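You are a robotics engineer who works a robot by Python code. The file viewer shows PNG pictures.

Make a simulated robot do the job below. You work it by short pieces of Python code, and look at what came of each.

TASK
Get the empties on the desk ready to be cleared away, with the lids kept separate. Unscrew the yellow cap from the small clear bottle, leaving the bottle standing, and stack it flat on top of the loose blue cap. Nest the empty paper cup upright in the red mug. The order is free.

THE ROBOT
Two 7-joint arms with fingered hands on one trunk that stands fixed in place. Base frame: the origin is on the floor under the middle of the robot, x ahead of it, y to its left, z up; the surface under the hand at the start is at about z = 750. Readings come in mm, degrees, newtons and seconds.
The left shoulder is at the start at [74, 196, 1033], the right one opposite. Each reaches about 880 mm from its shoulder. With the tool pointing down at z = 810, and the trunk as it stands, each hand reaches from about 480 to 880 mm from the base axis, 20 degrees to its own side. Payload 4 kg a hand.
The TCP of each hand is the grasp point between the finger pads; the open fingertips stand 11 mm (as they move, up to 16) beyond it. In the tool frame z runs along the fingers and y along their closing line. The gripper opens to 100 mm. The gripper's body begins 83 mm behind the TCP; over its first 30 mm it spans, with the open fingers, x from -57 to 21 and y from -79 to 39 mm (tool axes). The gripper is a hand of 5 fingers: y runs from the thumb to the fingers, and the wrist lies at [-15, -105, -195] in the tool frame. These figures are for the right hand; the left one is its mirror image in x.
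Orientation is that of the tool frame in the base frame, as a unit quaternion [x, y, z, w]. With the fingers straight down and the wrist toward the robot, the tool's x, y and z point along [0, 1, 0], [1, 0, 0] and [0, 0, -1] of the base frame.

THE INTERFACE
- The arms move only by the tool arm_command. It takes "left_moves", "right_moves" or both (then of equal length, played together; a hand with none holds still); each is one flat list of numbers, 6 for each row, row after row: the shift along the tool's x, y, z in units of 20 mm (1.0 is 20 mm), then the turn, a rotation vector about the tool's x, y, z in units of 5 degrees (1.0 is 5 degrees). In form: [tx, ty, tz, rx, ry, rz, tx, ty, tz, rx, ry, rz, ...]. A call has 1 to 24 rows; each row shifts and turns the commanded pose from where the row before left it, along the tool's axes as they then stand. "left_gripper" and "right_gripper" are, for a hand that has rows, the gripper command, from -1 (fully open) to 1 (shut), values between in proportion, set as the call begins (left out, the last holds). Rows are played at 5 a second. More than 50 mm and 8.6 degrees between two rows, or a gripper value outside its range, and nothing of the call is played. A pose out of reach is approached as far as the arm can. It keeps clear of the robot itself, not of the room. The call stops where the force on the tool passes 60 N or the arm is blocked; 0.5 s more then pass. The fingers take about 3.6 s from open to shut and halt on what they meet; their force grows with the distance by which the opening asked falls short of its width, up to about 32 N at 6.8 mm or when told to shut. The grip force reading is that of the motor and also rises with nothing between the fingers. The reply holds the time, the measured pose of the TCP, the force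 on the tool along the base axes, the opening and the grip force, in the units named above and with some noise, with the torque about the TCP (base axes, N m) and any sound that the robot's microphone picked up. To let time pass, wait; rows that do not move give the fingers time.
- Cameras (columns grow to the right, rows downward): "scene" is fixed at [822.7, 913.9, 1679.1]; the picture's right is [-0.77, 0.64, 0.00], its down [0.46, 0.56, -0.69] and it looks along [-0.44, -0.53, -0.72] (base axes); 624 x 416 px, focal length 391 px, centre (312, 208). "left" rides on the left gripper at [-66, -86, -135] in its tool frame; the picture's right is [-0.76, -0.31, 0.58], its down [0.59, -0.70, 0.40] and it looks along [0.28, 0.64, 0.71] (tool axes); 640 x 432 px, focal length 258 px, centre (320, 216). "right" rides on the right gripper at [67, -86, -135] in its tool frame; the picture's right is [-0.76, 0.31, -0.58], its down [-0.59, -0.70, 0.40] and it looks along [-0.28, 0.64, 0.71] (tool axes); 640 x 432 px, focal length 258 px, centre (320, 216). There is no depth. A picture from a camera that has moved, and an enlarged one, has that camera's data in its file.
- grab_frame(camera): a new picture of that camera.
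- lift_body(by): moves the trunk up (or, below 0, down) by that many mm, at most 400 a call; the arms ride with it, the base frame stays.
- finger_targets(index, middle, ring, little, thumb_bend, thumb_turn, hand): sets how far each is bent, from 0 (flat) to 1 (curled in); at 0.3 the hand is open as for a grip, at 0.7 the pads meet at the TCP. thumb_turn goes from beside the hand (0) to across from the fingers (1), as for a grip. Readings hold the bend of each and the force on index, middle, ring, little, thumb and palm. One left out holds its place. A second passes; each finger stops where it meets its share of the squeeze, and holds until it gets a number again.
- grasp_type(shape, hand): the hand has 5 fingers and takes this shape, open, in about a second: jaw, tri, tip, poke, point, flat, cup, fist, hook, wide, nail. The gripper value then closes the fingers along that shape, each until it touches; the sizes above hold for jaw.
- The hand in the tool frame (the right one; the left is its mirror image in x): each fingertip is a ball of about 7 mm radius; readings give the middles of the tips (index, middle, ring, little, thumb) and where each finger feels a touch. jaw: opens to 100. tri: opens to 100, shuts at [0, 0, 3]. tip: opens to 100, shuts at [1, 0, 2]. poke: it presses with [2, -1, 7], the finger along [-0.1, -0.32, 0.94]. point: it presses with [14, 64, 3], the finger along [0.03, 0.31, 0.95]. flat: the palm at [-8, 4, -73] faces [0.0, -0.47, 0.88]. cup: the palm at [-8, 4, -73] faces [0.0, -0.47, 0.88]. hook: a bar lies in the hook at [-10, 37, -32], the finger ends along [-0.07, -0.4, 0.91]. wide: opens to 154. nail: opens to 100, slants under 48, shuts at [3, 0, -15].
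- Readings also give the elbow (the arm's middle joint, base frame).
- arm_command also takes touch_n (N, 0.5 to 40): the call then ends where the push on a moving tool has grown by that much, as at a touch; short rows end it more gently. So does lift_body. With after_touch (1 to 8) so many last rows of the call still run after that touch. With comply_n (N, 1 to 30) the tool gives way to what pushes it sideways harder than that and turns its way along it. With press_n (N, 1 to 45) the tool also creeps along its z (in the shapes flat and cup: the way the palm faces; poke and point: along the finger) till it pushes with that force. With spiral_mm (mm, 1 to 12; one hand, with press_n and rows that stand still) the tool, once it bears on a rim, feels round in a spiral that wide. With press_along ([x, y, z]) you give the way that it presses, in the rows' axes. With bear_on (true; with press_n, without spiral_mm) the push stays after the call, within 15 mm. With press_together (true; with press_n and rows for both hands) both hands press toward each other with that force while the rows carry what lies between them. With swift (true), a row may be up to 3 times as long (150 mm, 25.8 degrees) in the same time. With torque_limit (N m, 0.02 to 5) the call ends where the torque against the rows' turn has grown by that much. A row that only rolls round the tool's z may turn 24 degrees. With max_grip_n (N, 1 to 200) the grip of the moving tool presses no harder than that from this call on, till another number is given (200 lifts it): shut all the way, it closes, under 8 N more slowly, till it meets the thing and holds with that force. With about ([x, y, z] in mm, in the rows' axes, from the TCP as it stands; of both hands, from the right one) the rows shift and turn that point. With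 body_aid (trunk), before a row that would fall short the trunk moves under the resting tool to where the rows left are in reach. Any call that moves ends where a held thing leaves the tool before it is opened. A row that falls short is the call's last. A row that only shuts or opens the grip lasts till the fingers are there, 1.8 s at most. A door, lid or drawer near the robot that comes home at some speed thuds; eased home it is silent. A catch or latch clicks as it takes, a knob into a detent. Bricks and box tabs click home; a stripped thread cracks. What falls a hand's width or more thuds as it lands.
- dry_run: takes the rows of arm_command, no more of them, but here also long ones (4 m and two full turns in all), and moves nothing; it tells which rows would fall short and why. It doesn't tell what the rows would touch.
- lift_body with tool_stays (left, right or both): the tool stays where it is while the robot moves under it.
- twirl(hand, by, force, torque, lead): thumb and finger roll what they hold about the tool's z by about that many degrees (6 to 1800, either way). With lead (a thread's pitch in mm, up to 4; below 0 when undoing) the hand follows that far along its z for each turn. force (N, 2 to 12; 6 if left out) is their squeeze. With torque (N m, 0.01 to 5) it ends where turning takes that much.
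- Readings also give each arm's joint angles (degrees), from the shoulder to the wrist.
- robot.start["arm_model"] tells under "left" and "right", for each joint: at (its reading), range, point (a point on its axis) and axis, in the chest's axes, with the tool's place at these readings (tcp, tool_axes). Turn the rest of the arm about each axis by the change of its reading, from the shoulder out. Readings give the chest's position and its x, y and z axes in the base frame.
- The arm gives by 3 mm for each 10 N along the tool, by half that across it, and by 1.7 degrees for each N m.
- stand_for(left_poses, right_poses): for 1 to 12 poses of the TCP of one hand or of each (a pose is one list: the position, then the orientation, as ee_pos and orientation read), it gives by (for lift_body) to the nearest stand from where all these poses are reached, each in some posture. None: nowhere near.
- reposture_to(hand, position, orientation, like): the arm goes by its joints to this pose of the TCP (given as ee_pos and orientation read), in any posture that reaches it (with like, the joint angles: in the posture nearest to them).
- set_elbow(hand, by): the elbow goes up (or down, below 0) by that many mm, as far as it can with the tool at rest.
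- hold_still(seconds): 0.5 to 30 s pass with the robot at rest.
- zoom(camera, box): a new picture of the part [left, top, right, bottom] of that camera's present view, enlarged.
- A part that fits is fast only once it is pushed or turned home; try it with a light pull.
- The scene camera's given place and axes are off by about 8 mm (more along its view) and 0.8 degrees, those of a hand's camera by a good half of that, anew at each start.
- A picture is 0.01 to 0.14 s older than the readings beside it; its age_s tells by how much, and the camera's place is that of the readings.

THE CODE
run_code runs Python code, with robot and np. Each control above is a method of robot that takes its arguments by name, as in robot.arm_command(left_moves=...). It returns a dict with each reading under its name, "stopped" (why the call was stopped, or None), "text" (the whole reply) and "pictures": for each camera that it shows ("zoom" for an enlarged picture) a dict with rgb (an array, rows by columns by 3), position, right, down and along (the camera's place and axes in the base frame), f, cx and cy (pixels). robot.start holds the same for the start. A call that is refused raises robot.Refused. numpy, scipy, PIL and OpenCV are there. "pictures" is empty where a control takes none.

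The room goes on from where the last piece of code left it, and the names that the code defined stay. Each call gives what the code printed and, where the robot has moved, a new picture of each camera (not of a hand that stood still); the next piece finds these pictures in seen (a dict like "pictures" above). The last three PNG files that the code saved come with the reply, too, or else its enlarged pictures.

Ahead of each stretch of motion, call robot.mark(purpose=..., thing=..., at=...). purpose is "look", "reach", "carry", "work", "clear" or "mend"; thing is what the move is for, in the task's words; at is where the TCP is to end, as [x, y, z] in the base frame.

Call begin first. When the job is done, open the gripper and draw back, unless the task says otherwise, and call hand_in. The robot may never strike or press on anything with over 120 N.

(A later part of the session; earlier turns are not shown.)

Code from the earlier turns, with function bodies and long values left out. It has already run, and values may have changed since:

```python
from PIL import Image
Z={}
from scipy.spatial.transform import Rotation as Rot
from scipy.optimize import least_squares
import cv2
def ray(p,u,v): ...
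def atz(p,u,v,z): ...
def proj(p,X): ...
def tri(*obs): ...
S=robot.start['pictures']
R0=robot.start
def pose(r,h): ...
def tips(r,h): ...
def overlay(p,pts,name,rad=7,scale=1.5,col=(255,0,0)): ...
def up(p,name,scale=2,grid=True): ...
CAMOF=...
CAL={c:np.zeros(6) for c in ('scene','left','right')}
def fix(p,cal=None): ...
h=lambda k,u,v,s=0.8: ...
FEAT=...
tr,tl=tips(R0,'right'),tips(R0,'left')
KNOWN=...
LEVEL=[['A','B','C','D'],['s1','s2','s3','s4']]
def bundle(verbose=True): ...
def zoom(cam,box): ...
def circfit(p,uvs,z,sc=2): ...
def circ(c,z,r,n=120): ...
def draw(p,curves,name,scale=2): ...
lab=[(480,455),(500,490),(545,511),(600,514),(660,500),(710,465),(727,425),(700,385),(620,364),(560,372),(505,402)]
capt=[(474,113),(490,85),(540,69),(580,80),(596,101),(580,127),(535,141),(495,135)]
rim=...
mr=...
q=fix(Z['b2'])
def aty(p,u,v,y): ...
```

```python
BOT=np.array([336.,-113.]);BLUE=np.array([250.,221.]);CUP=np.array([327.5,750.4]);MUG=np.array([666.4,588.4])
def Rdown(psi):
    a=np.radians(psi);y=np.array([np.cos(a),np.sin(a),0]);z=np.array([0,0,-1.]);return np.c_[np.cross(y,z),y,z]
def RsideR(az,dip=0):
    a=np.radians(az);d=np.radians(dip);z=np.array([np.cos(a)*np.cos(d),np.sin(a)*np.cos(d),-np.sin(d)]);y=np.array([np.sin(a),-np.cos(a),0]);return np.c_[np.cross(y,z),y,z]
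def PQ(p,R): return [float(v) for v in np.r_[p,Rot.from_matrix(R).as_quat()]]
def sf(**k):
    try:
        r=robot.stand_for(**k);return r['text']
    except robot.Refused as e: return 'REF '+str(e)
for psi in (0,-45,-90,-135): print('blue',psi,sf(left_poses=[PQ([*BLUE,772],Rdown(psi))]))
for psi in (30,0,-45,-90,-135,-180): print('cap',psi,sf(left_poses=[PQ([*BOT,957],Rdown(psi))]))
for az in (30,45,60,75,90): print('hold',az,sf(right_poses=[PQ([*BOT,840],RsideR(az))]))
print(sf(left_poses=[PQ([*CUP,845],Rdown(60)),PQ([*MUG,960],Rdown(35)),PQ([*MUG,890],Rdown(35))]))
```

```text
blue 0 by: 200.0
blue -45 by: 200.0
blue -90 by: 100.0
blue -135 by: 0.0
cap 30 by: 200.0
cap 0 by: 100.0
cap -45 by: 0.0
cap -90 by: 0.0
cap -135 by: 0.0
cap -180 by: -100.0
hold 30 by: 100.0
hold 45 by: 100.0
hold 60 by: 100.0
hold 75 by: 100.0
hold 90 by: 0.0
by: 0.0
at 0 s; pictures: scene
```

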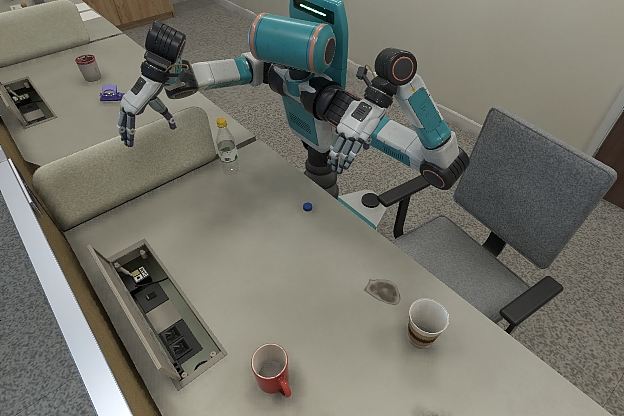

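```python
AM=R0['arm_model']
def fk(hand,q,chest):
    m=AM[hand];R=np.eye(3);t=np.zeros(3);pts=[]
    for i in range(7):
        p=np.array(m['point'][i]);a=np.array(m['axis'][i]);a/=np.linalg.norm(a)
        pts.append(R@p+t)
        th=np.radians(q[i]-m['at'][i]);K=np.array([[0,-a[2],a[1]],[a[2],0,-a[0]],[-a[1],a[0],0]])
        Ri=np.eye(3)+np.sin(th)*K+(1-np.cos(th))*K@K
        t=R@(p-Ri@p)+t;R=R@Ri
    cp,cR=chest
    return cp+cR@(R@np.array(m['tcp'])+t),cR@R@np.array(m['tool_axes']).T,cp+np.array(pts)@cR.T
def chest(r): return np.array(r['chest position']),np.array(r['chest axes']).T
def ik(hand,p,R,q0,ch,w=0.02,mid=0.0):
    rg=np.array(AM[hand]['range']);q0=np.clip(np.array(q0,float),rg[:,0]+.01,rg[:,1]-.01)
    def f(q):
        a,B,_=fk(hand,q,ch)
        return np.r_[a-p,200*Rot.from_matrix(B@R.T).as_rotvec(),w*(q-q0),mid*((q-rg.mean(1))/(rg[:,1]-rg[:,0])*2)**3]
    s=least_squares(f,q0,bounds=(rg[:,0],rg[:,1]),max_nfev=60)
    return s.x,float(np.linalg.norm(s.fun[:6]))
ch0=chest(R0)
print(fk('left',R0['left_joint angles'],ch0))
for lift in (100,150,200):
    ch=(ch0[0]+[0,0,lift],ch0[1]);print('LIFT',lift)
    for az in (30,45,60):
        q,e=ik('right',np.r_[BOT,840],RsideR(az),[0,40,-20,100,0,0,0],ch,0.001,2);print('hold',az,q.round(),round(e,1),fk('right',q,ch)[2][[3,5]].round().tolist())
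        q,e=ik('right',np.r_[BOT,840],RsideR(az),R0['right_joint angles'],ch,0.001,2);print('hold',az,q.round(),round(e,1),fk('right',q,ch)[2][[3,5]].round().tolist())
    for n,p,psis in [('cap',np.r_[BOT,957],(-30,-60,-90,-120)),('blue',np.r_[BLUE,772],(-30,-60,-90)),('cup',np.r_[CUP,845],(0,30,60)),('mug',np.r_[MUG,960],(0,30))]:
        for psi in psis:
            q,e=ik('left',p,Rdown(psi),R0['left_joint angles'],ch,0.001,2);print(n,psi,q.round(),round(e,1),fk('left',q,ch)[2][[3,5]].round().tolist())
print(sf(left_poses=[PQ([*BOT,957],Rdown(-70)),PQ([*BOT,1000],Rdown(-70)),PQ([*BLUE,772],Rdown(-60)),PQ([*BLUE,850],Rdown(-60)),PQ([*CUP,845],Rdown(40)),PQ([*MUG,960],Rdown(35)),PQ([*MUG,890],Rdown(35))],right_poses=[PQ([*BOT,840],RsideR(45))]))
```

```text
(array([ 271.616,  409.913, 1098.488]), array([[ 0.001,  1.   , -0.001],
       [ 1.   , -0.001,  0.   ],
       [-0.   , -0.001, -1.   ]]), array([[  73.143,  124.898, 1033.433],
       [  73.15 ,  195.898, 1033.419],
       [  61.261,  297.499, 1021.782],
       [  44.789,  539.102, 1022.58 ],
       [  86.26 ,  521.067, 1118.229],
       [ 166.629,  425.001, 1293.51 ],
       [ 199.764,  424.9  , 1249.53 ]]))
LIFT 100
hold 30 [-24.  33. -42. 133.  85.  59.   4.] 0.1 [[-79.0, -367.0, 875.0], [115.0, -119.0, 825.0]]
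hold 30 [-31.  24. -34. 137. -90. -48. 172.] 21.2 [[-122.0, -320.0, 877.0], [119.0, -114.0, 851.0]]
hold 45 [-26.  44. -36. 134.  86.  46.  14.] 0.1 [[-62.0, -421.0, 909.0], [124.0, -177.0, 825.0]]
hold 45 [-42.   8.  -8. 134.  23.   9.  66.] 0.0 [[-178.0, -241.0, 902.0], [124.0, -177.0, 825.0]]
hold 60 [-22.  57. -37. 133.  82.  39.  29.] 0.0 [[-14.0, -474.0, 949.0], [147.0, -229.0, 825.0]]
hold 60 [-35.  37. -15. 133.  60.  17.  45.] 0.0 [[-105.0, -398.0, 919.0], [147.0, -229.0, 825.0]]
cap -30 [-66. 147.  81. 144.  56. -61.  91.] 75.1 [[370.0, 358.0, 1200.0], [294.0, 53.0, 1148.0]]
cap -60 [-66. 147.  80. 140.  61. -48.  61.] 47.8 [[370.0, 358.0, 1199.0], [314.0, 49.0, 1144.0]]
cap -90 [-66. 147.  79. 133.  85. -36.  15.] 38.9 [[370.0, 358.0, 1199.0], [353.0, 45.0, 1143.0]]
cap -120 [-66. 147.  78. 127. 118. -38. -38.] 53.7 [[370.0, 358.0, 1198.0], [389.0, 45.0, 1144.0]]
blue -30 [-53.  58.  20. 144.  48. -37.   3.] 39.7 [[-69.0, 493.0, 1031.0], [187.0, 329.0, 937.0]]
blue -60 [-35.  44.  21. 144.  70. -67. -40.] 10.2 [[-79.0, 441.0, 945.0], [219.0, 330.0, 960.0]]
blue -90 [-28.  63.  11. 140.  85. -66. -59.] 0.0 [[3.0, 505.0, 998.0], [265.0, 326.0, 967.0]]
cup 0 [-14.  63.  54.  63.  83. -75. -50.] 0.0 [[33.0, 512.0, 1002.0], [222.0, 765.0, 1040.0]]
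cup 30 [-14.  54.  58.  80.  59. -71. -11.] 0.0 [[13.0, 490.0, 964.0], [229.0, 711.0, 1040.0]]
cup 60 [-15.  54.  53.  88.  38. -75.  29.] 0.0 [[11.0, 487.0, 961.0], [262.0, 667.0, 1040.0]]
mug 0 [-59. 123.  47.  43. 132. -47. -27.] 0.1 [[274.0, 471.0, 1188.0], [561.0, 603.0, 1155.0]]
mug 30 [-49. 125.  33.  58. 104. -41.  29.] 0.0 [[267.0, 467.0, 1220.0], [568.0, 549.0, 1155.0]]
LIFT 150
hold 30 [-23.  31. -42. 123.  80.  59.  13.] 0.0 [[-76.0, -357.0, 917.0], [115.0, -119.0, 825.0]]
hold 30 [-34.  16. -27. 132. -90. -38. 172.] 37.2 [[-142.0, -279.0, 927.0], [125.0, -115.0, 872.0]]
hold 45 [-23.  42. -40. 124.  79.  48.  23.] 0.0 [[-53.0, -412.0, 946.0], [124.0, -177.0, 825.0]]
hold 45 [-38.  13. -12. 124.  33.  18.  58.] 0.1 [[-159.0, -269.0, 939.0], [124.0, -177.0, 825.0]]
hold 60 [ -6.  59. -56. 123.  80.  49.  35.] 0.0 [[33.0, -477.0, 988.0], [147.0, -229.0, 825.0]]
hold 60 [-34.  30. -14. 123.  29.  18.  73.] 0.0 [[-114.0, -364.0, 947.0], [147.0, -229.0, 825.0]]
cap -30 [-66. 147.  71. 144.  46. -56.  95.] 83.5 [[371.0, 359.0, 1245.0], [298.0, 62.0, 1156.0]]
cap -60 [-66. 147.  69. 140.  50. -41.  66.] 57.2 [[371.0, 359.0, 1244.0], [318.0, 60.0, 1150.0]]
cap -90 [-66. 147.  69. 134.  76. -29.  19.] 48.6 [[371.0, 359.0, 1244.0], [353.0, 56.0, 1148.0]]
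cap -120 [-66. 147.  69. 128. 114. -31. -41.] 62.8 [[371.0, 359.0, 1244.0], [386.0, 55.0, 1151.0]]
blue -30 [-42.  32.  12. 144.  39. -54. -14.] 8.6 [[-134.0, 385.0, 984.0], [170.0, 294.0, 959.0]]
blue -60 [-34.  37.  14. 140.  62. -66. -45.] 0.0 [[-95.0, 408.0, 970.0], [210.0, 320.0, 967.0]]
blue -90 [-14.  81. -20. 134.  85. -41. -60.] 0.1 [[73.0, 533.0, 1113.0], [265.0, 326.0, 967.0]]
cup 0 [-10.  60.  48.  58.  83. -71. -54.] 0.0 [[40.0, 505.0, 1035.0], [222.0, 765.0, 1040.0]]
cup 30 [-11.  51.  53.  76.  57. -66. -15.] 0.0 [[17.0, 478.0, 994.0], [229.0, 711.0, 1040.0]]
cup 60 [-12.  50.  48.  85.  34. -70.  27.] 0.0 [[15.0, 473.0, 987.0], [262.0, 667.0, 1040.0]]
mug 0 [-64. 123.  46.  43. 137. -42. -30.] 0.1 [[279.0, 470.0, 1218.0], [561.0, 603.0, 1155.0]]
mug 30 [-53. 126.  30.  57. 106. -35.  31.] 0.0 [[278.0, 464.0, 1254.0], [568.0, 549.0, 1155.0]]
LIFT 200
hold 30 [-20.  30. -44. 113.  77.  61.  22.] 0.0 [[-64.0, -349.0, 956.0], [115.0, -119.0, 825.0]]
hold 30 [-36.   9. -20. 126. -90. -28. 172.] 52.3 [[-153.0, -237.0, 976.0], [131.0, -119.0, 892.0]]
hold 45 [-14.  43. -49. 114.  77.  55.  30.] 0.0 [[-21.0, -413.0, 982.0], [124.0, -177.0, 825.0]]
hold 45 [-34.  13. -13. 114.  25.  25.  66.] 0.1 [[-143.0, -266.0, 974.0], [124.0, -177.0, 825.0]]
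hold 60 [-15.  48. -43. 113.  64.  41.  47.] 0.0 [[-13.0, -438.0, 1003.0], [147.0, -229.0, 825.0]]
hold 60 [-29.  31. -19. 113.  28.  25.  74.] 0.0 [[-94.0, -364.0, 983.0], [147.0, -229.0, 825.0]]
cap -30 [-66. 147.  61. 143.  36. -50. 100.] 96.5 [[371.0, 360.0, 1290.0], [303.0, 74.0, 1168.0]]
cap -60 [-66. 147.  60. 139.  38. -35.  73.] 72.0 [[370.0, 361.0, 1289.0], [323.0, 74.0, 1160.0]]
cap -90 [-66. 147.  60. 134.  64. -22.  24.] 64.1 [[370.0, 361.0, 1290.0], [354.0, 72.0, 1157.0]]
cap -120 [-66. 147.  61. 129. 112. -24. -44.] 77.2 [[371.0, 360.0, 1290.0], [383.0, 70.0, 1162.0]]
blue -30 [-39.  21.  10. 138.  37. -54. -26.] 0.0 [[-147.0, 326.0, 1003.0], [166.0, 287.0, 967.0]]
blue -60 [-34.  39.   7. 132.  59. -57. -48.] 0.0 [[-88.0, 416.0, 1023.0], [210.0, 320.0, 967.0]]
blue -90 [-10.  72. -26. 126.  81. -44. -65.] 0.0 [[57.0, 518.0, 1113.0], [265.0, 326.0, 967.0]]
cup 0 [ -4.  58.  42.  52.  83. -68. -60.] 0.0 [[53.0, 497.0, 1068.0], [222.0, 765.0, 1040.0]]
cup 30 [ -8.  48.  50.  71.  56. -61. -19.] 0.0 [[25.0, 466.0, 1025.0], [229.0, 711.0, 1040.0]]
cup 60 [ -7.  46.  45.  81.  30. -65.  25.] 0.0 [[25.0, 456.0, 1013.0], [262.0, 667.0, 1040.0]]
mug 0 [-66. 129.  28.  41. 164. -35. -43.] 0.9 [[299.0, 455.0, 1260.0], [560.0, 602.0, 1155.0]]
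mug 30 [-60. 128.  28.  55. 109. -28.  32.] 0.0 [[291.0, 458.0, 1284.0], [568.0, 549.0, 1155.0]]
by: None
at 0 s; pictures: scene
```

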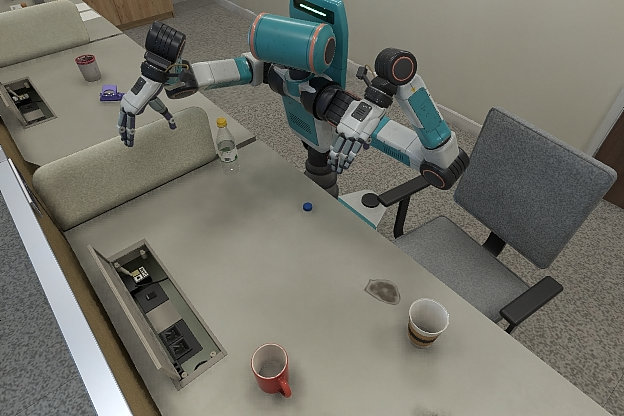

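```python
rng=np.random.default_rng(0)
def sols(hand,p,R,ch,n=25):
    rg=np.array(AM[hand]['range']);out=[]
    for i in range(n):
        q,e=ik(hand,p,R,rng.uniform(rg[:,0],rg[:,1]),ch,0.001,0)
        if e<1: out.append(np.r_[q,fk(hand,q,ch)[2][3]])
    out=np.array(out)
    return out[np.argsort(out[:,-1])].round() if len(out) else out
ch=(ch0[0]+[0,0,150],ch0[1])
for psi in (-45,-90): print('cap',psi);print(sols('left',np.r_[BOT,957],Rdown(psi),ch))
print('blue');print(sols('left',np.r_[BLUE,772],Rdown(-80),ch))
print('mug');print(sols('left',np.r_[MUG,960],Rdown(30),ch0))
print('cup');print(sols('left',np.r_[CUP,845],Rdown(40),ch0))
for psi in (-45,-60,-75,-90):
  for pb in (-60,-90):
    print(psi,pb,sf(left_poses=[PQ([*BOT,957],Rdown(psi)),PQ([*BOT,1000],Rdown(psi)),PQ([*BLUE,772],Rdown(pb)),PQ([*BLUE,800],Rdown(pb))],right_poses=[PQ([*BOT,840],RsideR(45))]))
```

```text
cap -45
[[  46.    2.  -58.  137.   22. -115.   34.  285.  180.  912.]
 [  47.    3.  -58.  137.   23. -114.   35.  290.  185.  916.]
 [  62.   10.  -69.  137. -146.  106. -128.  350.  228.  981.]
 [  73.   13.  -76.  137.   40.  -99.   62.  378.  247. 1032.]
 [  81.   15.  -82.  137. -137.   93. -112.  395.  255. 1075.]
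 [  96.   16.  -94.  137.   48.  -82.   79.  411.  258. 1157.]
 [  97.   15.  -94.  137. -132.   81. -100.  411.  258. 1162.]
 [ 104.   15. -100.  137. -131.   75.  -95.  412.  253. 1202.]
 [ 117.   11. -109.  137. -130.   65.  -86.  404.  236. 1271.]
 [ 132.    5. -119.  137.   48.  -52.  107.  375.  199. 1350.]
 [ 160.  -16. -134.  137.   23.  -29.  154.  257.   80. 1451.]
 [ 163.  -19. -135.  137. -164.   27.  -17.  239.   64. 1455.]]
cap -90
[[  38.   -5.  -39.  128. -134.  115.  164.  251.  146.  892.]
 [  45.    2.  -45.  128. -127.  107.  172.  284.  189.  911.]
 [  79.   22.  -76.  128. -110.   70. -168.  382.  298. 1069.]
 [  89.   24.  -86.  128.   73.  -60.   15.  394.  306. 1123.]
 [  99.   24.  -95.  128.   75.  -51.   18.  399.  306. 1173.]
 [ 116.   20. -111.  128.   77.  -34.   25.  396.  287. 1263.]
 [ 134.   11. -127.  128. -106.   14. -143.  369.  236. 1355.]
 [ 143.    3. -135.  128. -162.    3.  -81.  342.  192. 1399.]]
blue
[[ -18.   14.   21.  136.   62. -103.  -73.  -58.  292.  879.]
 [ -27.   44.   10.  136. -108.   73.  120.  -52.  438.  972.]
 [ -27.   45.   10.  136.   72.  -72.  -60.  -51.  441.  975.]
 [ -28.   47.    9.  136.   73.  -70.  -59.  -47.  450.  984.]
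 [ -31.   63.    4.  136. -104.   53.  126.   -7.  502. 1047.]
 [ -31.   64.    3.  136.   76.  -52.  -53.   -3.  506. 1053.]
 [  93.  -22.  134.  136.  116.   99.  -24.  394.   89. 1118.]
 [  95.  -19.  137.  136.  -65.  -96.  154.  401.  103. 1131.]
 [  99.  -15.  140.  136.  113.   91.  -28.  408.  123. 1150.]
 [  37.   89.  -78.  136. -103.   26.  137.   96.  538. 1152.]
 [  53.   89.  -94.  136.   76.  -25.  -43.   98.  538. 1153.]
 [  72.   88. -113.  136. -104.   25.  137.  101.  538. 1155.]
 [  94.   88. -136.  136. -104.   24.  138.  104.  538. 1158.]
 [ 105.   -7.  147.  136.  -70.  -81.  148.  417.  169. 1185.]
 [ 105.   -7.  147.  136.  110.   80.  -32.  417.  171. 1185.]
 [ 105.   -7.  147.  136.  -70.  -80.  148.  417.  171. 1186.]
 [ -52.  124.   -6.  136.  112.   11.  -66.  255.  482. 1245.]]
mug
[[  85.   46.  -17.   52. -151.   88. -172.  316.  437.  996.]
 [  88.   52.  -32.   52.   41.  -84.   13.  300.  455. 1012.]
 [  91.   54.  -40.   52.   46.  -83.   15.  293.  461. 1020.]
 [  96.   16.   53.   52.  -44.  -83.  -27.  398.  311. 1028.]
 [  98.   14.   58.   52.  132.   82.  152.  400.  306. 1037.]
 [ 105.   59.  -71.   52.   64.  -74.   21.  274.  475. 1058.]
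 [ 105.   59.  -72.   52. -115.   74. -159.  273.  475. 1060.]
 [ 116.   60.  -94.   52. -104.   68. -157.  266.  477. 1086.]
 [ 130.   57. -123.   52.  -88.   60. -156.  261.  470. 1123.]
 [ 117.   10.   96.   52.  -88.  -62.  -36.  393.  284. 1127.]
 [ 137.   54. -139.   52.  -77.   55. -157.  262.  461. 1145.]
 [ 139.   52. -145.   52.  -72.   53. -157.  263.  457. 1153.]
 [ 126.   12.  113.   52. -107.  -53.  -35.  376.  295. 1164.]
 [ -38.  130.   26.   52.  -65.   49. -159.  266.  449. 1166.]
 [ -38.  131.   25.   52.  117.  -49.   21.  267.  447. 1168.]
 [ -36.  135.   13.   52.  -50.   44. -163.  273.  432. 1185.]]
cup
[[  53.   39.   69.   86.   -6. -105.  -42.  251.  433.  858.]
 [  -1.   57.   62.   86.   45.  -90.   -2.   55.  498.  868.]
 [  61.   37.   72.   86.  -15. -103.  -50.  280.  423.  878.]
 [ -30.   63.   70.   86.   61.  -76.    8.   -2.  516.  929.]
 [  82.   32.   80.   86.  -36.  -95.  -67.  334.  405.  950.]
 [ 131.  114. -103.   86.   69.  -68.   12.  -21.  521.  970.]
 [ 130.  114. -103.   86. -111.   67. -168.  -21.  522.  972.]
 [ -50.   66.   78.   86. -110.   67. -168.  -21.  522.  973.]
 [ 108.   31.   93.   86.  120.   77.   97.  350.  398. 1069.]
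 [  71.  114.  -76.   86.   92.  -43.   17.  -23.  521. 1096.]
 [  59.  116.  -71.   86.   99.  -37.   16.  -13.  517. 1124.]
 [ 122.   32.   99.   86.  108.   65.   92.  330.  404. 1132.]
 [  49.  118.  -67.   86.  106.  -32.   14.   -2.  513. 1146.]
 [  46.  118.  -67.   86.  -72.   30. -167.    3.  511. 1153.]
 [ 129.   33.  102.   86.  -77.  -59.  -90.  314.  409. 1158.]
 [  22.  124.  -62.   86.  -37.   18.  172.   53.  494. 1205.]
 [   5.  130.  -62.   86.   18.   16.  128.  107.  476. 1231.]
 [ 170.   45.  116.   86.   58.   23.   99.  164.  457. 1239.]
 [ 170.   45.  116.   86.   58.   23.   99.  164.  457. 1239.]
 [ 170.   45.  116.   86.   58.   23.   99.  164.  457. 1239.]]
-45 -60 by: 200.0
-45 -90 by: 100.0
-60 -60 by: 200.0
-60 -90 by: 100.0
-75 -60 by: 200.0
-75 -90 by: 100.0
-90 -60 by: 200.0
-90 -90 by: 100.0
at 0 s; pictures: scene
```

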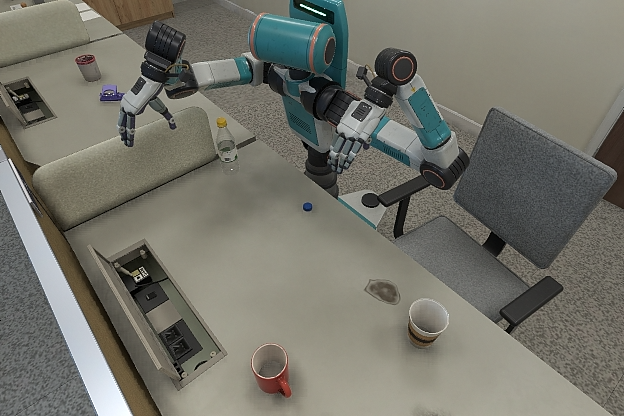

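```python
from scipy.spatial.transform import Slerp
from scipy.interpolate import BSpline
LAST=dict(R0)
def upd(r):
    LAST.update({k:v for k,v in r.items() if k!='pictures'});return r
def cur(h): return pose(LAST,h)
def rows(p0,Ra,poses):
    out=[]
    for p,R in poses:
        out+=list(Ra.T@(p-p0)/20)+list(np.degrees(Rot.from_matrix(Ra.T@R).as_rotvec())/5);p0,Ra=p,R
    return [round(float(v),5) for v in out]
def ease(n,a=0.25):
    t=(np.arange(n)+.5)/n;v=np.minimum(1,np.minimum(t,1-t)/a+0.1);s=np.cumsum(v);return s/s[-1]
def path(pts,Ra,Rb,n,rot=(0,1),a=0.25):
    pts=np.array(pts,float);k=min(2,len(pts)-1)
    kn=np.r_[[0]*k,np.linspace(0,1,len(pts)-k+1),[1]*k];C=BSpline(kn,pts,k)(np.linspace(0,1,400))
    L=np.r_[0,np.cumsum(np.linalg.norm(np.diff(C,axis=0),axis=1)+1e-9)];L/=L[-1]
    sl=Slerp([0,1],Rot.from_matrix([Ra,Rb]))
    return [(np.array([np.interp(s,L,C[:,i]) for i in range(3)]),sl(float(np.clip((s-rot[0])/(rot[1]-rot[0]),0,1))).as_matrix()) for s in ease(n,a)]
def mx(rw):
    a=np.array(rw).reshape(-1,6);return len(a),round(20*np.linalg.norm(a[:,:3],axis=1).max(),1),round(5*np.linalg.norm(a[:,3:],axis=1).max(),1)
def dry(**k):
    try: return robot.dry_run(**k)['text']
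    except robot.Refused as e: return 'REF '+str(e)
def show(r,hs=('left',)):
    print('t',r.get('time_s'),'stopped',r['stopped'])
    for l in r['text'].split('\n'):
        if not l.startswith(('left_','right_','time_s')) or l.startswith(tuple(h+'_' for h in hs)): print(' ',l)
p,R=cur('left');Rc=Rdown(30)
A=path([p,[CUP[0],CUP[1],1050],[*CUP,900]],R,Rc,14,rot=(0,.8))
print(mx(rows(p,R,A)),dry(left_moves=rows(p,R,A)))
B=A+[(np.r_[CUP,847],Rc),(np.r_[CUP,970],Rc),(np.r_[MUG,970],Rc),(np.r_[MUG,885],Rc),(np.r_[MUG,970],Rc)]
print(dry(left_moves=rows(p,R,B)))
q=fix(S['scene']);print('chair',atz(q,495,110,1000),atz(q,455,200,600),atz(q,385,200,680))
```

```text
(14, np.float64(38.3), np.float64(3.4)) every row is in reach
left fingertips at the last pose, as now bent (base frame): [[377.0, 772.0, 901.0], [371.0, 788.0, 897.0], [363.0, 803.0, 901.0], [351.0, 813.0, 922.0], [277.0, 721.0, 898.0]]
every row is in reach
left fingertips at the last pose, as now bent (base frame): [[716.0, 610.0, 970.0], [710.0, 626.0, 966.0], [702.0, 641.0, 970.0], [690.0, 651.0, 992.0], [616.0, 559.0, 968.0]]
chair [-328.83   466.656 1000.   ] [-306.022  452.603  600.   ] [-31.512 320.946 680.   ]
at 0 s; pictures: scene
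```

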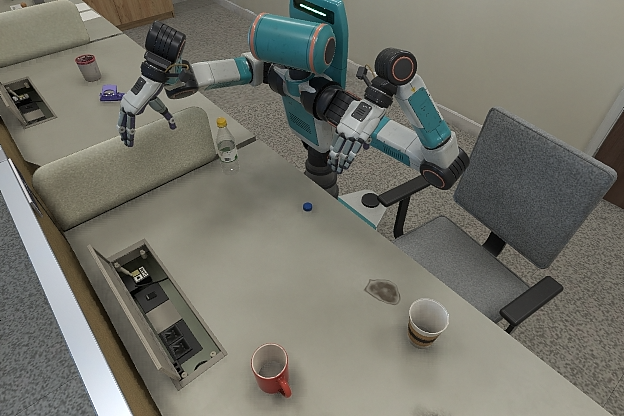

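```python
G=np.r_[CUP,0]-Rc[:,0]*1.0
A=path([p,G+[0,0,1050],G+[0,0,890]],R,Rc,14,rot=(0,.8))
robot.mark(purpose='reach',thing='empty paper cup',at=[float(G[0]),float(G[1]),847])
r=upd(robot.arm_command(left_moves=rows(p,R,A)));show(r)
CMD={'left':A[-1]}
def grab(cam):
    p=robot.grab_frame(camera=cam)['pictures'][cam];p['cam']=cam;return p
Z['L1']=grab('left');Z['c3']=zoom('scene',[370,265,505,355])
cupc=[circ(CUP,859.5,45.2),circ(CUP,750,30.3)]
draw(Z['L1'],cupc+[circ(MUG,843,39.8),circ(MUG,751,38)],'a.png');draw(Z['c3'],cupc+[tips(r,'left')],'b.png')
```

```text
t 4.0 stopped None
  left_ee_pos: [326.0, 747.8, 893.2]
  left_orientation: [0.501, 0.866, 0.001, -0.002]
  left_contact_force: [-0.4, -0.6, 0.5]
  left_wrist_torque: [0.01, 0.01, 0.02]
  left_grip_width: 99.8
  left_finger_force: 0.1
  left_shape: jaw
  left_bend: [0.3, 0.3, 0.3, 0.3, 0.3, 0.98]
  left_finger forces: [0.0, 0.1, 0.0, 0.1, 0.0, 0.1]
  left_fingertips: [[-6.3, 54.5, 1.0], [10.9, 56.9, 4.1], [27.7, 57.6, 0.3], [42.8, 52.3, -21.1], [0.2, -57.2, 2.9]]
  left_joint angles: [-46.6, 68.1, 83.7, 82.2, 75.1, -75.3, -2.3]
  left_elbow: [-8.2, 527.2, 975.2]
  left joints allow a turn about the tool's z of: [70.0, -150.0]
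  trunk travel left (down, up): [-233.0, 514.0]
  chest position: [53.6, -0.2, 1037.2]
  chest axes: [[0.9835, -0.0001, -0.1807], [0.0001, 1.0, -0.0002], [0.1807, 0.0002, 0.9835]]
at 4 s; pictures: scene, left, a.png, b.png
```

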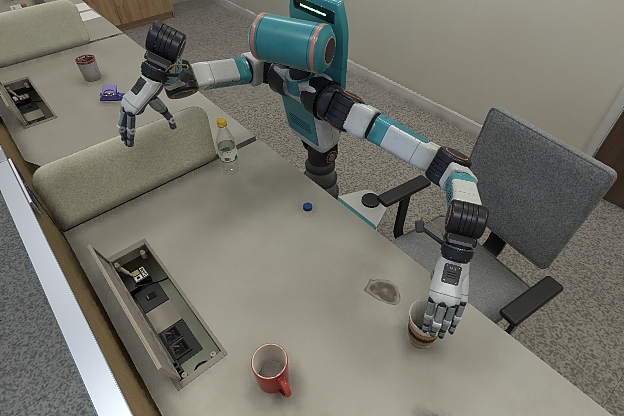

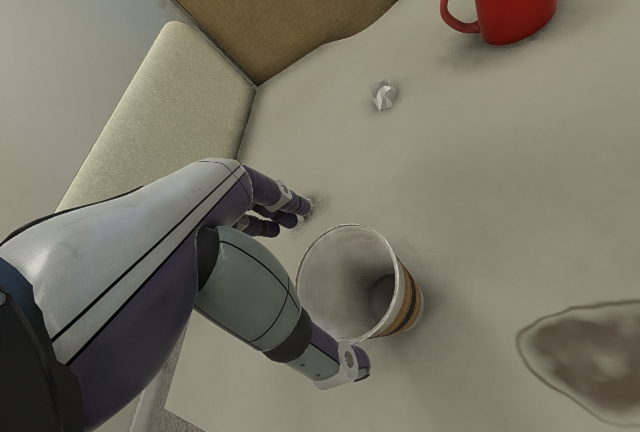

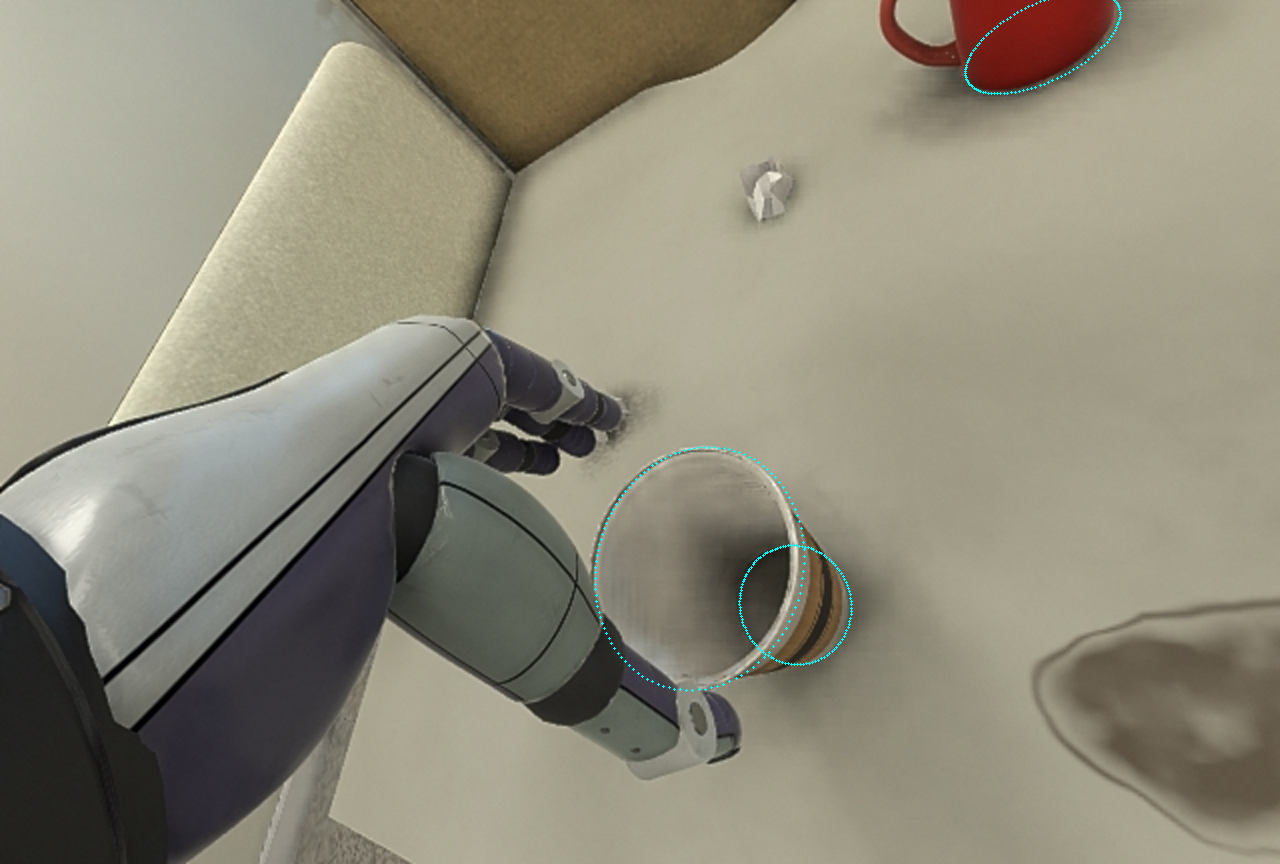

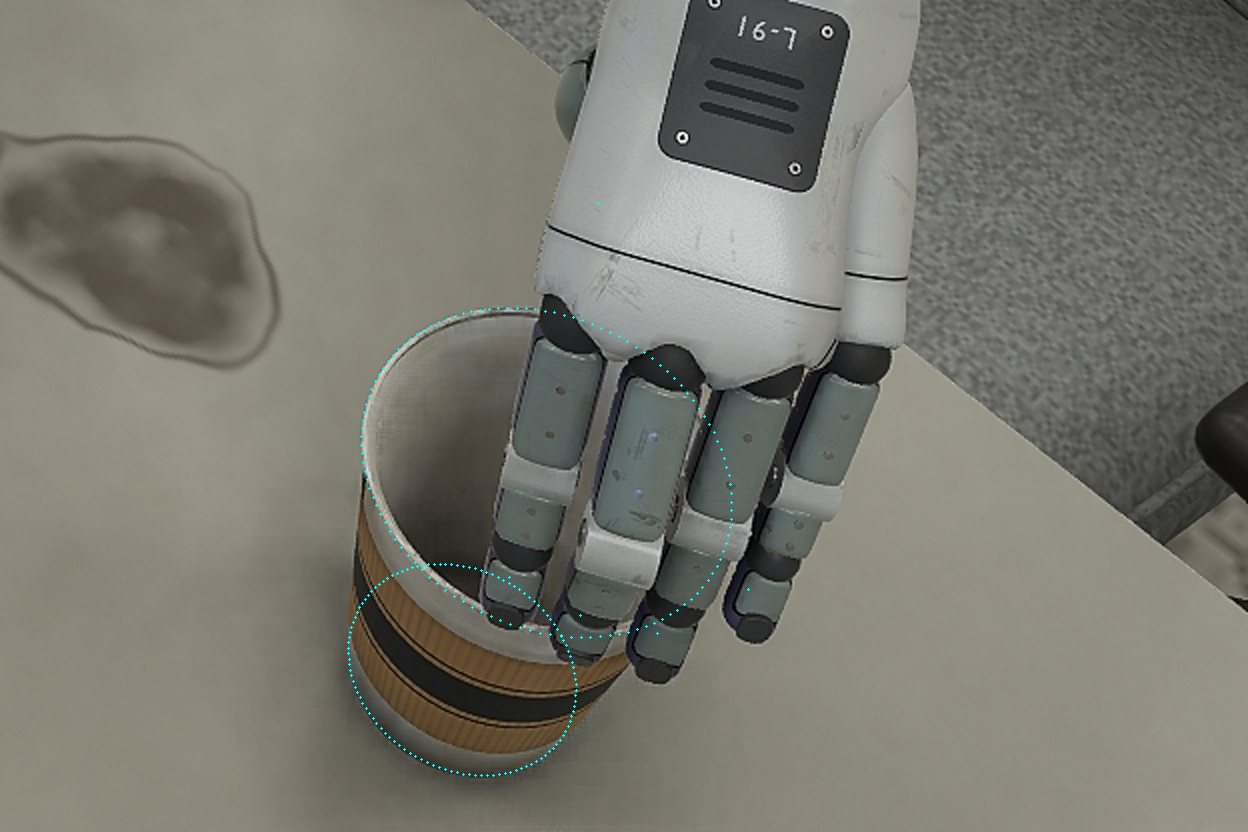

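```python
r=robot.zoom(camera='left',box=[260,205,470,347]);print(r['text']);Z['cL2']=r['pictures']['zoom'];Z['cL2']['cam']='left'
print(Z['L1']['position'],Z['cL2']['position'],CMD['left'][0]+CMD['left'][1]@(pose(R0,'left')[1].T@(S['left']['position']-pose(R0,'left')[0])))
draw(Z['cL2'],cupc,'a.png');
```

```text
3.04 times; it has an f, cx and cy of its own
[ 286.6  648.5 1029. ] [ 286.6  648.5 1029. ] [ 287.184  648.613 1025.727]
at 4 s; pictures: a.png
```

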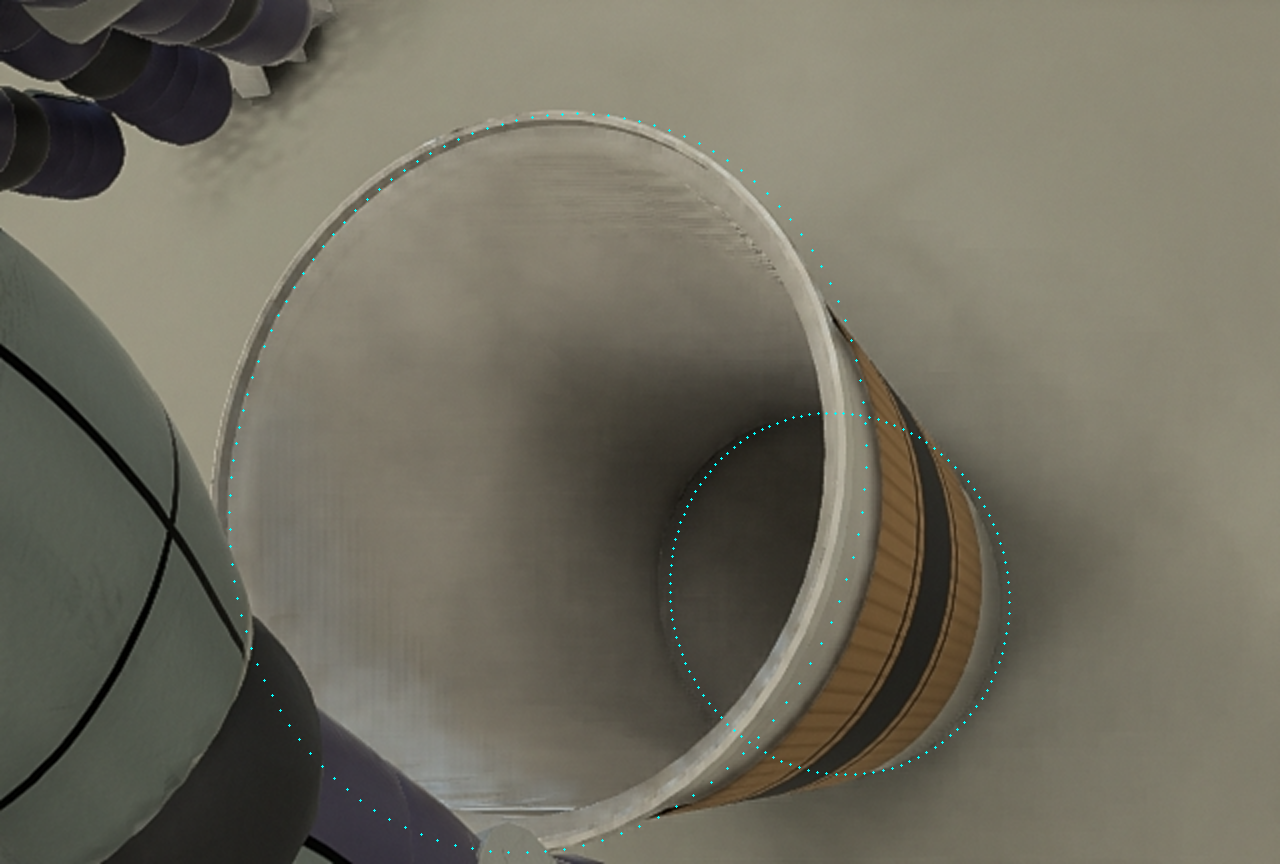

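```python
rimL=[(212,490),(240,365),(310,240),(420,150),(555,110),(680,140),(770,215),(828,320),(846,440),(830,580),(760,720),(660,812),(560,848)]
for z in (857,860,863): print(z,circfit(Z['cL2'],rimL,z))
def cobs(p,uvs,z,sc,s):
    c,_=circfit(p,uvs,z,sc);u,v=proj(fix(p),np.r_[c[:2],z])[0];return (p,u,v,s)
FEAT['cuprim']=[cobs(Z['cL2'],rimL,860,2,2.5),cobs(Z['c2'],rim,860,2,1),cobs(Z['cupL'],[(137,265),(150,195),(185,140),(222,121),(260,140),(283,210),(270,295),(235,352),(197,368),(155,340)],860,1,2)]
Z['tL']=zoom('left',[225,170,333,243])
overlay(fix(Z['tL']),tips(LAST,'left'),'a.png',scale=2);print(proj(fix(Z['tL']),tips(LAST,'left'))*2)
overlay(fix(Z['c3']),tips(LAST,'left'),'b.png',scale=2);print(proj(fix(Z['c3']),tips(LAST,'left'))*2)
```

```text
857 (array([328.048, 754.662,  46.619]), 0.32)
860 (array([327.358, 752.775,  45.807]), 0.31)
863 (array([326.668, 750.888,  44.995]), 0.31)
[[ 957.635  452.424]
 [ 792.15   594.845]
 [ 581.238  706.335]
 [ 205.943  781.467]
 [1567.364 2278.418]]
[[509.931 577.74 ]
 [580.336 615.637]
 [657.114 633.005]
 [748.952 589.011]
 [598.259 203.737]]
at 4 s; pictures: a.png, b.png
```

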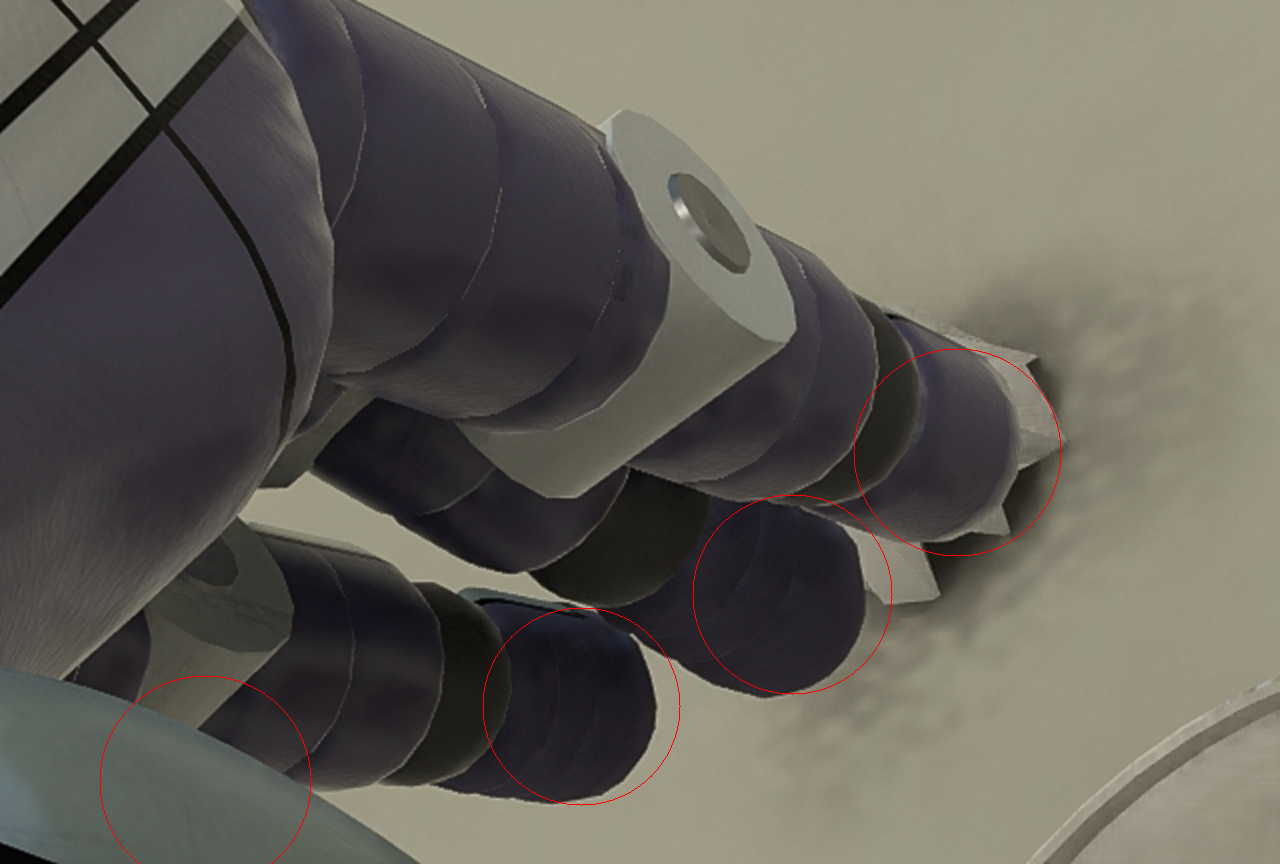

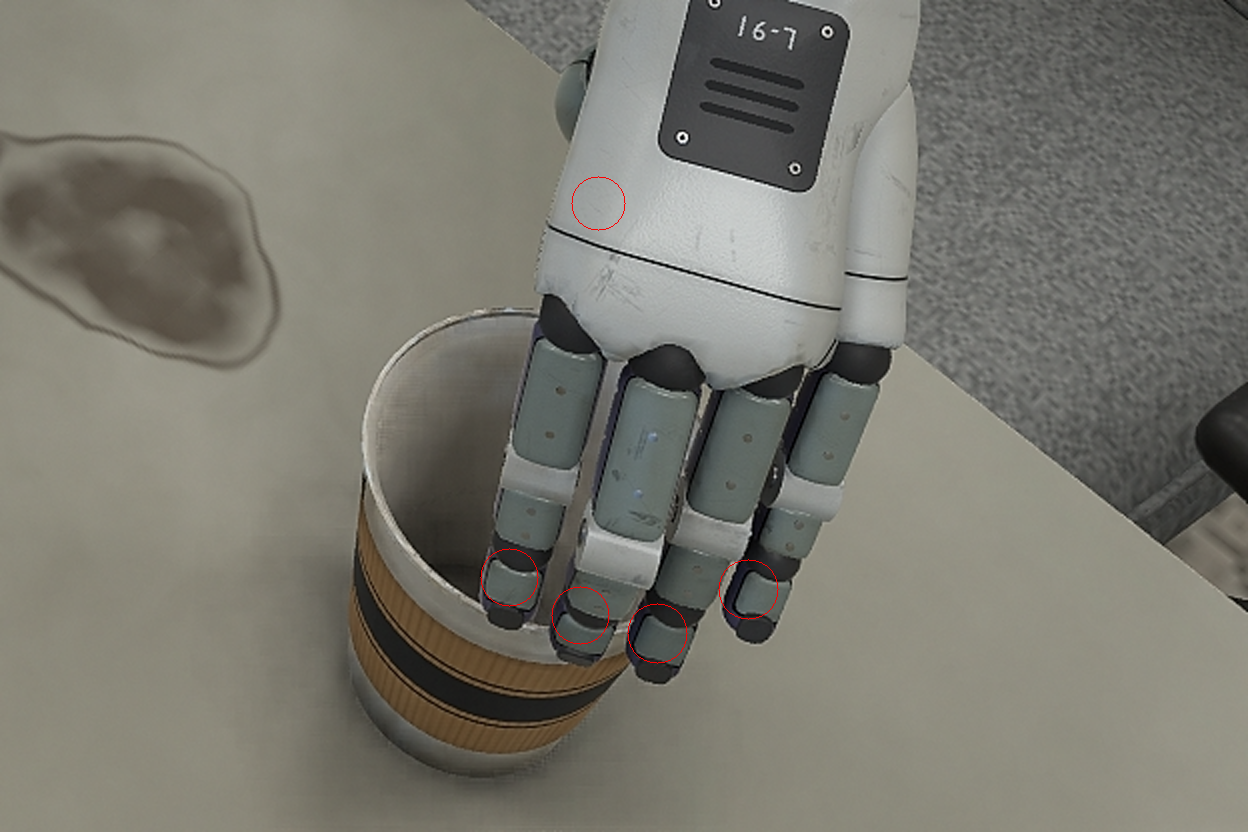

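```python
tl=tips(LAST,'left')
KNOWN+=[(Z['tL'],915/2,440/2,7,tl[0]),(Z['tL'],765/2,596/2,7,tl[1]),(Z['tL'],558/2,706/2,7,tl[2])]
KNOWN+=[(Z['c3'],510/2,587/2,3,tl[0]),(Z['c3'],582/2,625/2,3,tl[1]),(Z['c3'],660/2,642/2,3,tl[2])]
P,s=bundle()
for z in (858,860,862): print(z,circfit(Z['cL2'],rimL,z),circfit(Z['c2'],rim,z))
print('mug base',circfit(Z['mug'],[(452,595),(490,650),(550,687),(620,698),(685,684),(808,560),(820,490)],751.5))
for z in (840,843,846): print('mug inner',z,circfit(Z['mug'],mr,z))
p,R=cur('left');print(R.T@(P['cuprim']-p))
```

```text
scene [ 6.636 -1.445 -4.882  0.159  0.335  0.958] [2.865 3.108 1.289 0.191 0.165 0.074]
left [ 4.622 -1.744 -0.875 -0.111  0.051  0.113] [0.818 0.691 1.044 0.098 0.158 0.113]
right [-2.365  1.226  5.797 -0.155 -0.136 -0.173] [1.323 1.159 2.142 0.249 0.238 0.14 ]
A [716.559  -8.752 751.835] [1.492 2.034 2.129]
B [716.662 472.074 751.671] [1.128 1.134 2.095]
C [848.366 471.916 751.85 ] [1.28  1.254 2.144]
D [847.988  -8.741 751.835] [2.108 2.183 2.173]
s1 [819.942  26.11  741.993] [1.652 2.024 2.187]
s2 [740.345  28.279 741.354] [1.531 1.948 2.188]
s3 [742.53  443.664 742.03 ] [1.159 1.146 2.131]
s4 [819.974 443.675 741.96 ] [1.252 1.251 2.174]
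l1 [850.996  16.255 855.898] [2.25  3.027 3.612]
l2 [853.641 454.695 851.521] [1.562 1.648 2.476]
sock [788.367  66.07  691.445] [1.72  2.149 3.   ]
blue [249.658 220.343 763.204] [1.262 1.381 2.766]
cuprim [326.749 749.373 860.289] [0.66  0.622 0.989]
rms 0.5387381648718612 1.9119203434625565
858 (array([327.436, 751.37 ,  46.069]), 0.32) (array([325.442, 748.835,  45.33 ]), 0.59)
860 (array([326.975, 750.104,  45.526]), 0.32) (array([326.638, 749.25 ,  45.22 ]), 0.59)
862 (array([326.514, 748.838,  44.983]), 0.32) (array([327.834, 749.664,  45.11 ]), 0.59)
mug base (array([665.141, 587.69 ,  37.871]), 0.14)
mug inner 840 (array([664.788, 586.793,  36.238]), 0.41)
mug inner 843 (array([665.337, 587.977,  36.109]), 0.41)
mug inner 846 (array([665.885, 589.162,  35.98 ]), 0.41)
[ 0.843  1.443 32.914]
at 4 s; pictures: none, as the robot has not moved
```

```python
CUP=np.array([326.8,749.7]);MUG=np.array([665.2,587.7])
def lin(d,n,rv=(0,0,0),a=0.25):
    s=np.diff(np.r_[0,ease(n,a)]);return [float(v) for k in s for v in np.r_[np.array(d)*k/20,np.array(rv)*k/5]]
r=upd(robot.arm_command(left_moves=lin([-0.3,1.8,46],6),touch_n=4));show(r)
if not r['stopped']:
    r=upd(robot.arm_command(left_moves=[0]*6,left_gripper=-0.55,max_grip_n=4));show(r)
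Z['c4']=zoom('scene',[370,265,505,355])
```

```text
t 6.2 stopped None
  left_ee_pos: [328.5, 749.1, 845.8]
  left_orientation: [0.501, 0.866, 0.001, -0.002]
  left_contact_force: [-0.2, 0.0, -0.5]
  left_wrist_torque: [0.02, 0.01, -0.01]
  left_grip_width: 100.0
  left_finger_force: 0.1
  left_shape: jaw
  left_bend: [0.3, 0.3, 0.3, 0.3, 0.3, 0.98]
  left_finger forces: [0.0, 0.0, 0.0, 0.0, 0.0, 0.0]
  left_fingertips: [[-6.3, 54.5, 1.0], [10.9, 56.9, 4.1], [27.7, 57.6, 0.3], [42.8, 52.3, -21.1], [0.2, -57.2, 2.9]]
  left_joint angles: [-45.6, 65.9, 76.4, 82.7, 75.2, -68.7, -2.0]
  left_elbow: [-16.6, 521.6, 962.8]
  left joints allow a turn about the tool's z of: [70.0, -150.0]
  trunk travel left (down, up): [-233.0, 514.0]
  chest position: [53.6, -0.1, 1037.2]
  chest axes: [[0.9835, -0.0002, -0.1807], [0.0001, 1.0, -0.0003], [0.1807, 0.0002, 0.9835]]
t 7.1 stopped None
  left_ee_pos: [328.7, 749.0, 846.2]
  left_orientation: [0.501, 0.866, 0.001, -0.002]
  left_contact_force: [-0.1, 0.0, -0.4]
  left_mean force: [-0.12, -0.1, 0.13]
  left_wrist_torque: [0.0, 0.01, 0.02]
  left_grip_width: 92.1
  left_finger_force: 4.3
  left_shape: jaw
  left_bend: [0.36, 0.35, 0.38, 0.39, 0.34, 0.98]
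  left_finger forces: [1.9, 0.1, 0.0, 0.0, 1.9, 0.0]
  left_fingertips: [[-5.7, 51.7, 1.0], [10.5, 50.5, 4.4], [26.9, 47.5, 0.9], [44.1, 47.7, -16.4], [0.3, -50.2, 4.0]]
  left_touch: [[-7.1, 40.2, -17.1], -, -, -, [0.7, -43.7, 1.6]]
  left_joint angles: [-45.6, 66.0, 76.4, 82.7, 75.2, -68.7, -2.0]
  left_elbow: [-15.9, 524.1, 965.7]
  left joints allow a turn about the tool's z of: [70.0, -150.0]
  trunk travel left (down, up): [-233.0, 514.0]
  chest position: [53.6, -0.2, 1037.2]
  chest axes: [[0.9835, -0.0001, -0.1807], [0.0001, 1.0, -0.0002], [0.1807, 0.0002, 0.9835]]
at 7 s; pictures: scene, left, 055_zoom.png
```

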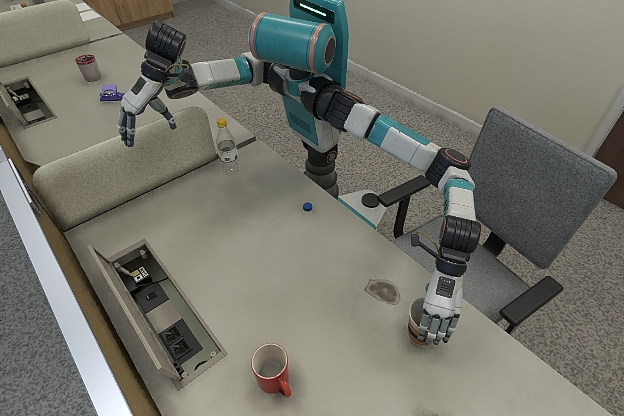

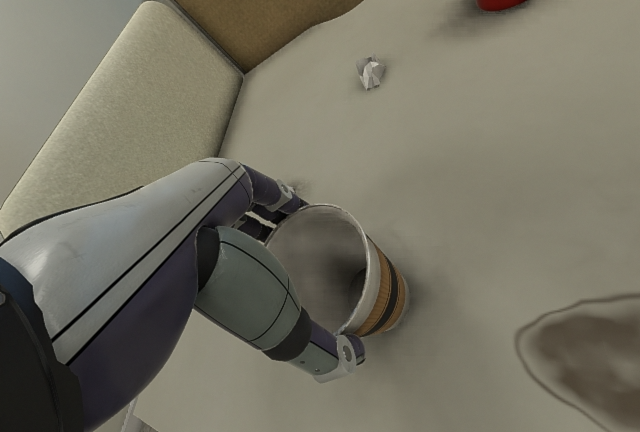

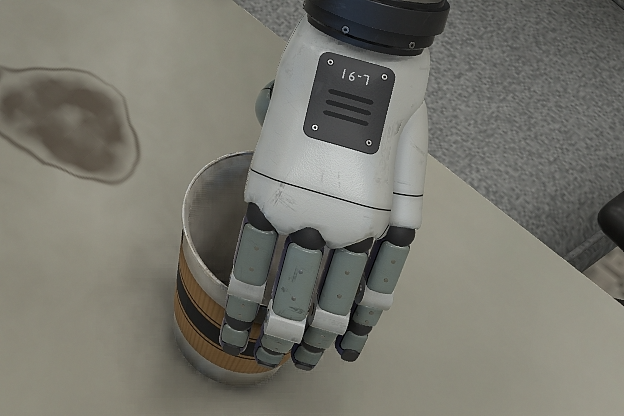

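```python
cupc=[circ(CUP,860,45.3),circ(CUP,750,30.3)]
Z['cL3']=zoom('left',[225,190,465,352]);Z['c4']=zoom('scene',[384,292,474,352])
draw(Z['cL3'],cupc,'a.png');draw(Z['c4'],cupc,'b.png');
```

```text
at 7 s; pictures: a.png, b.png
```

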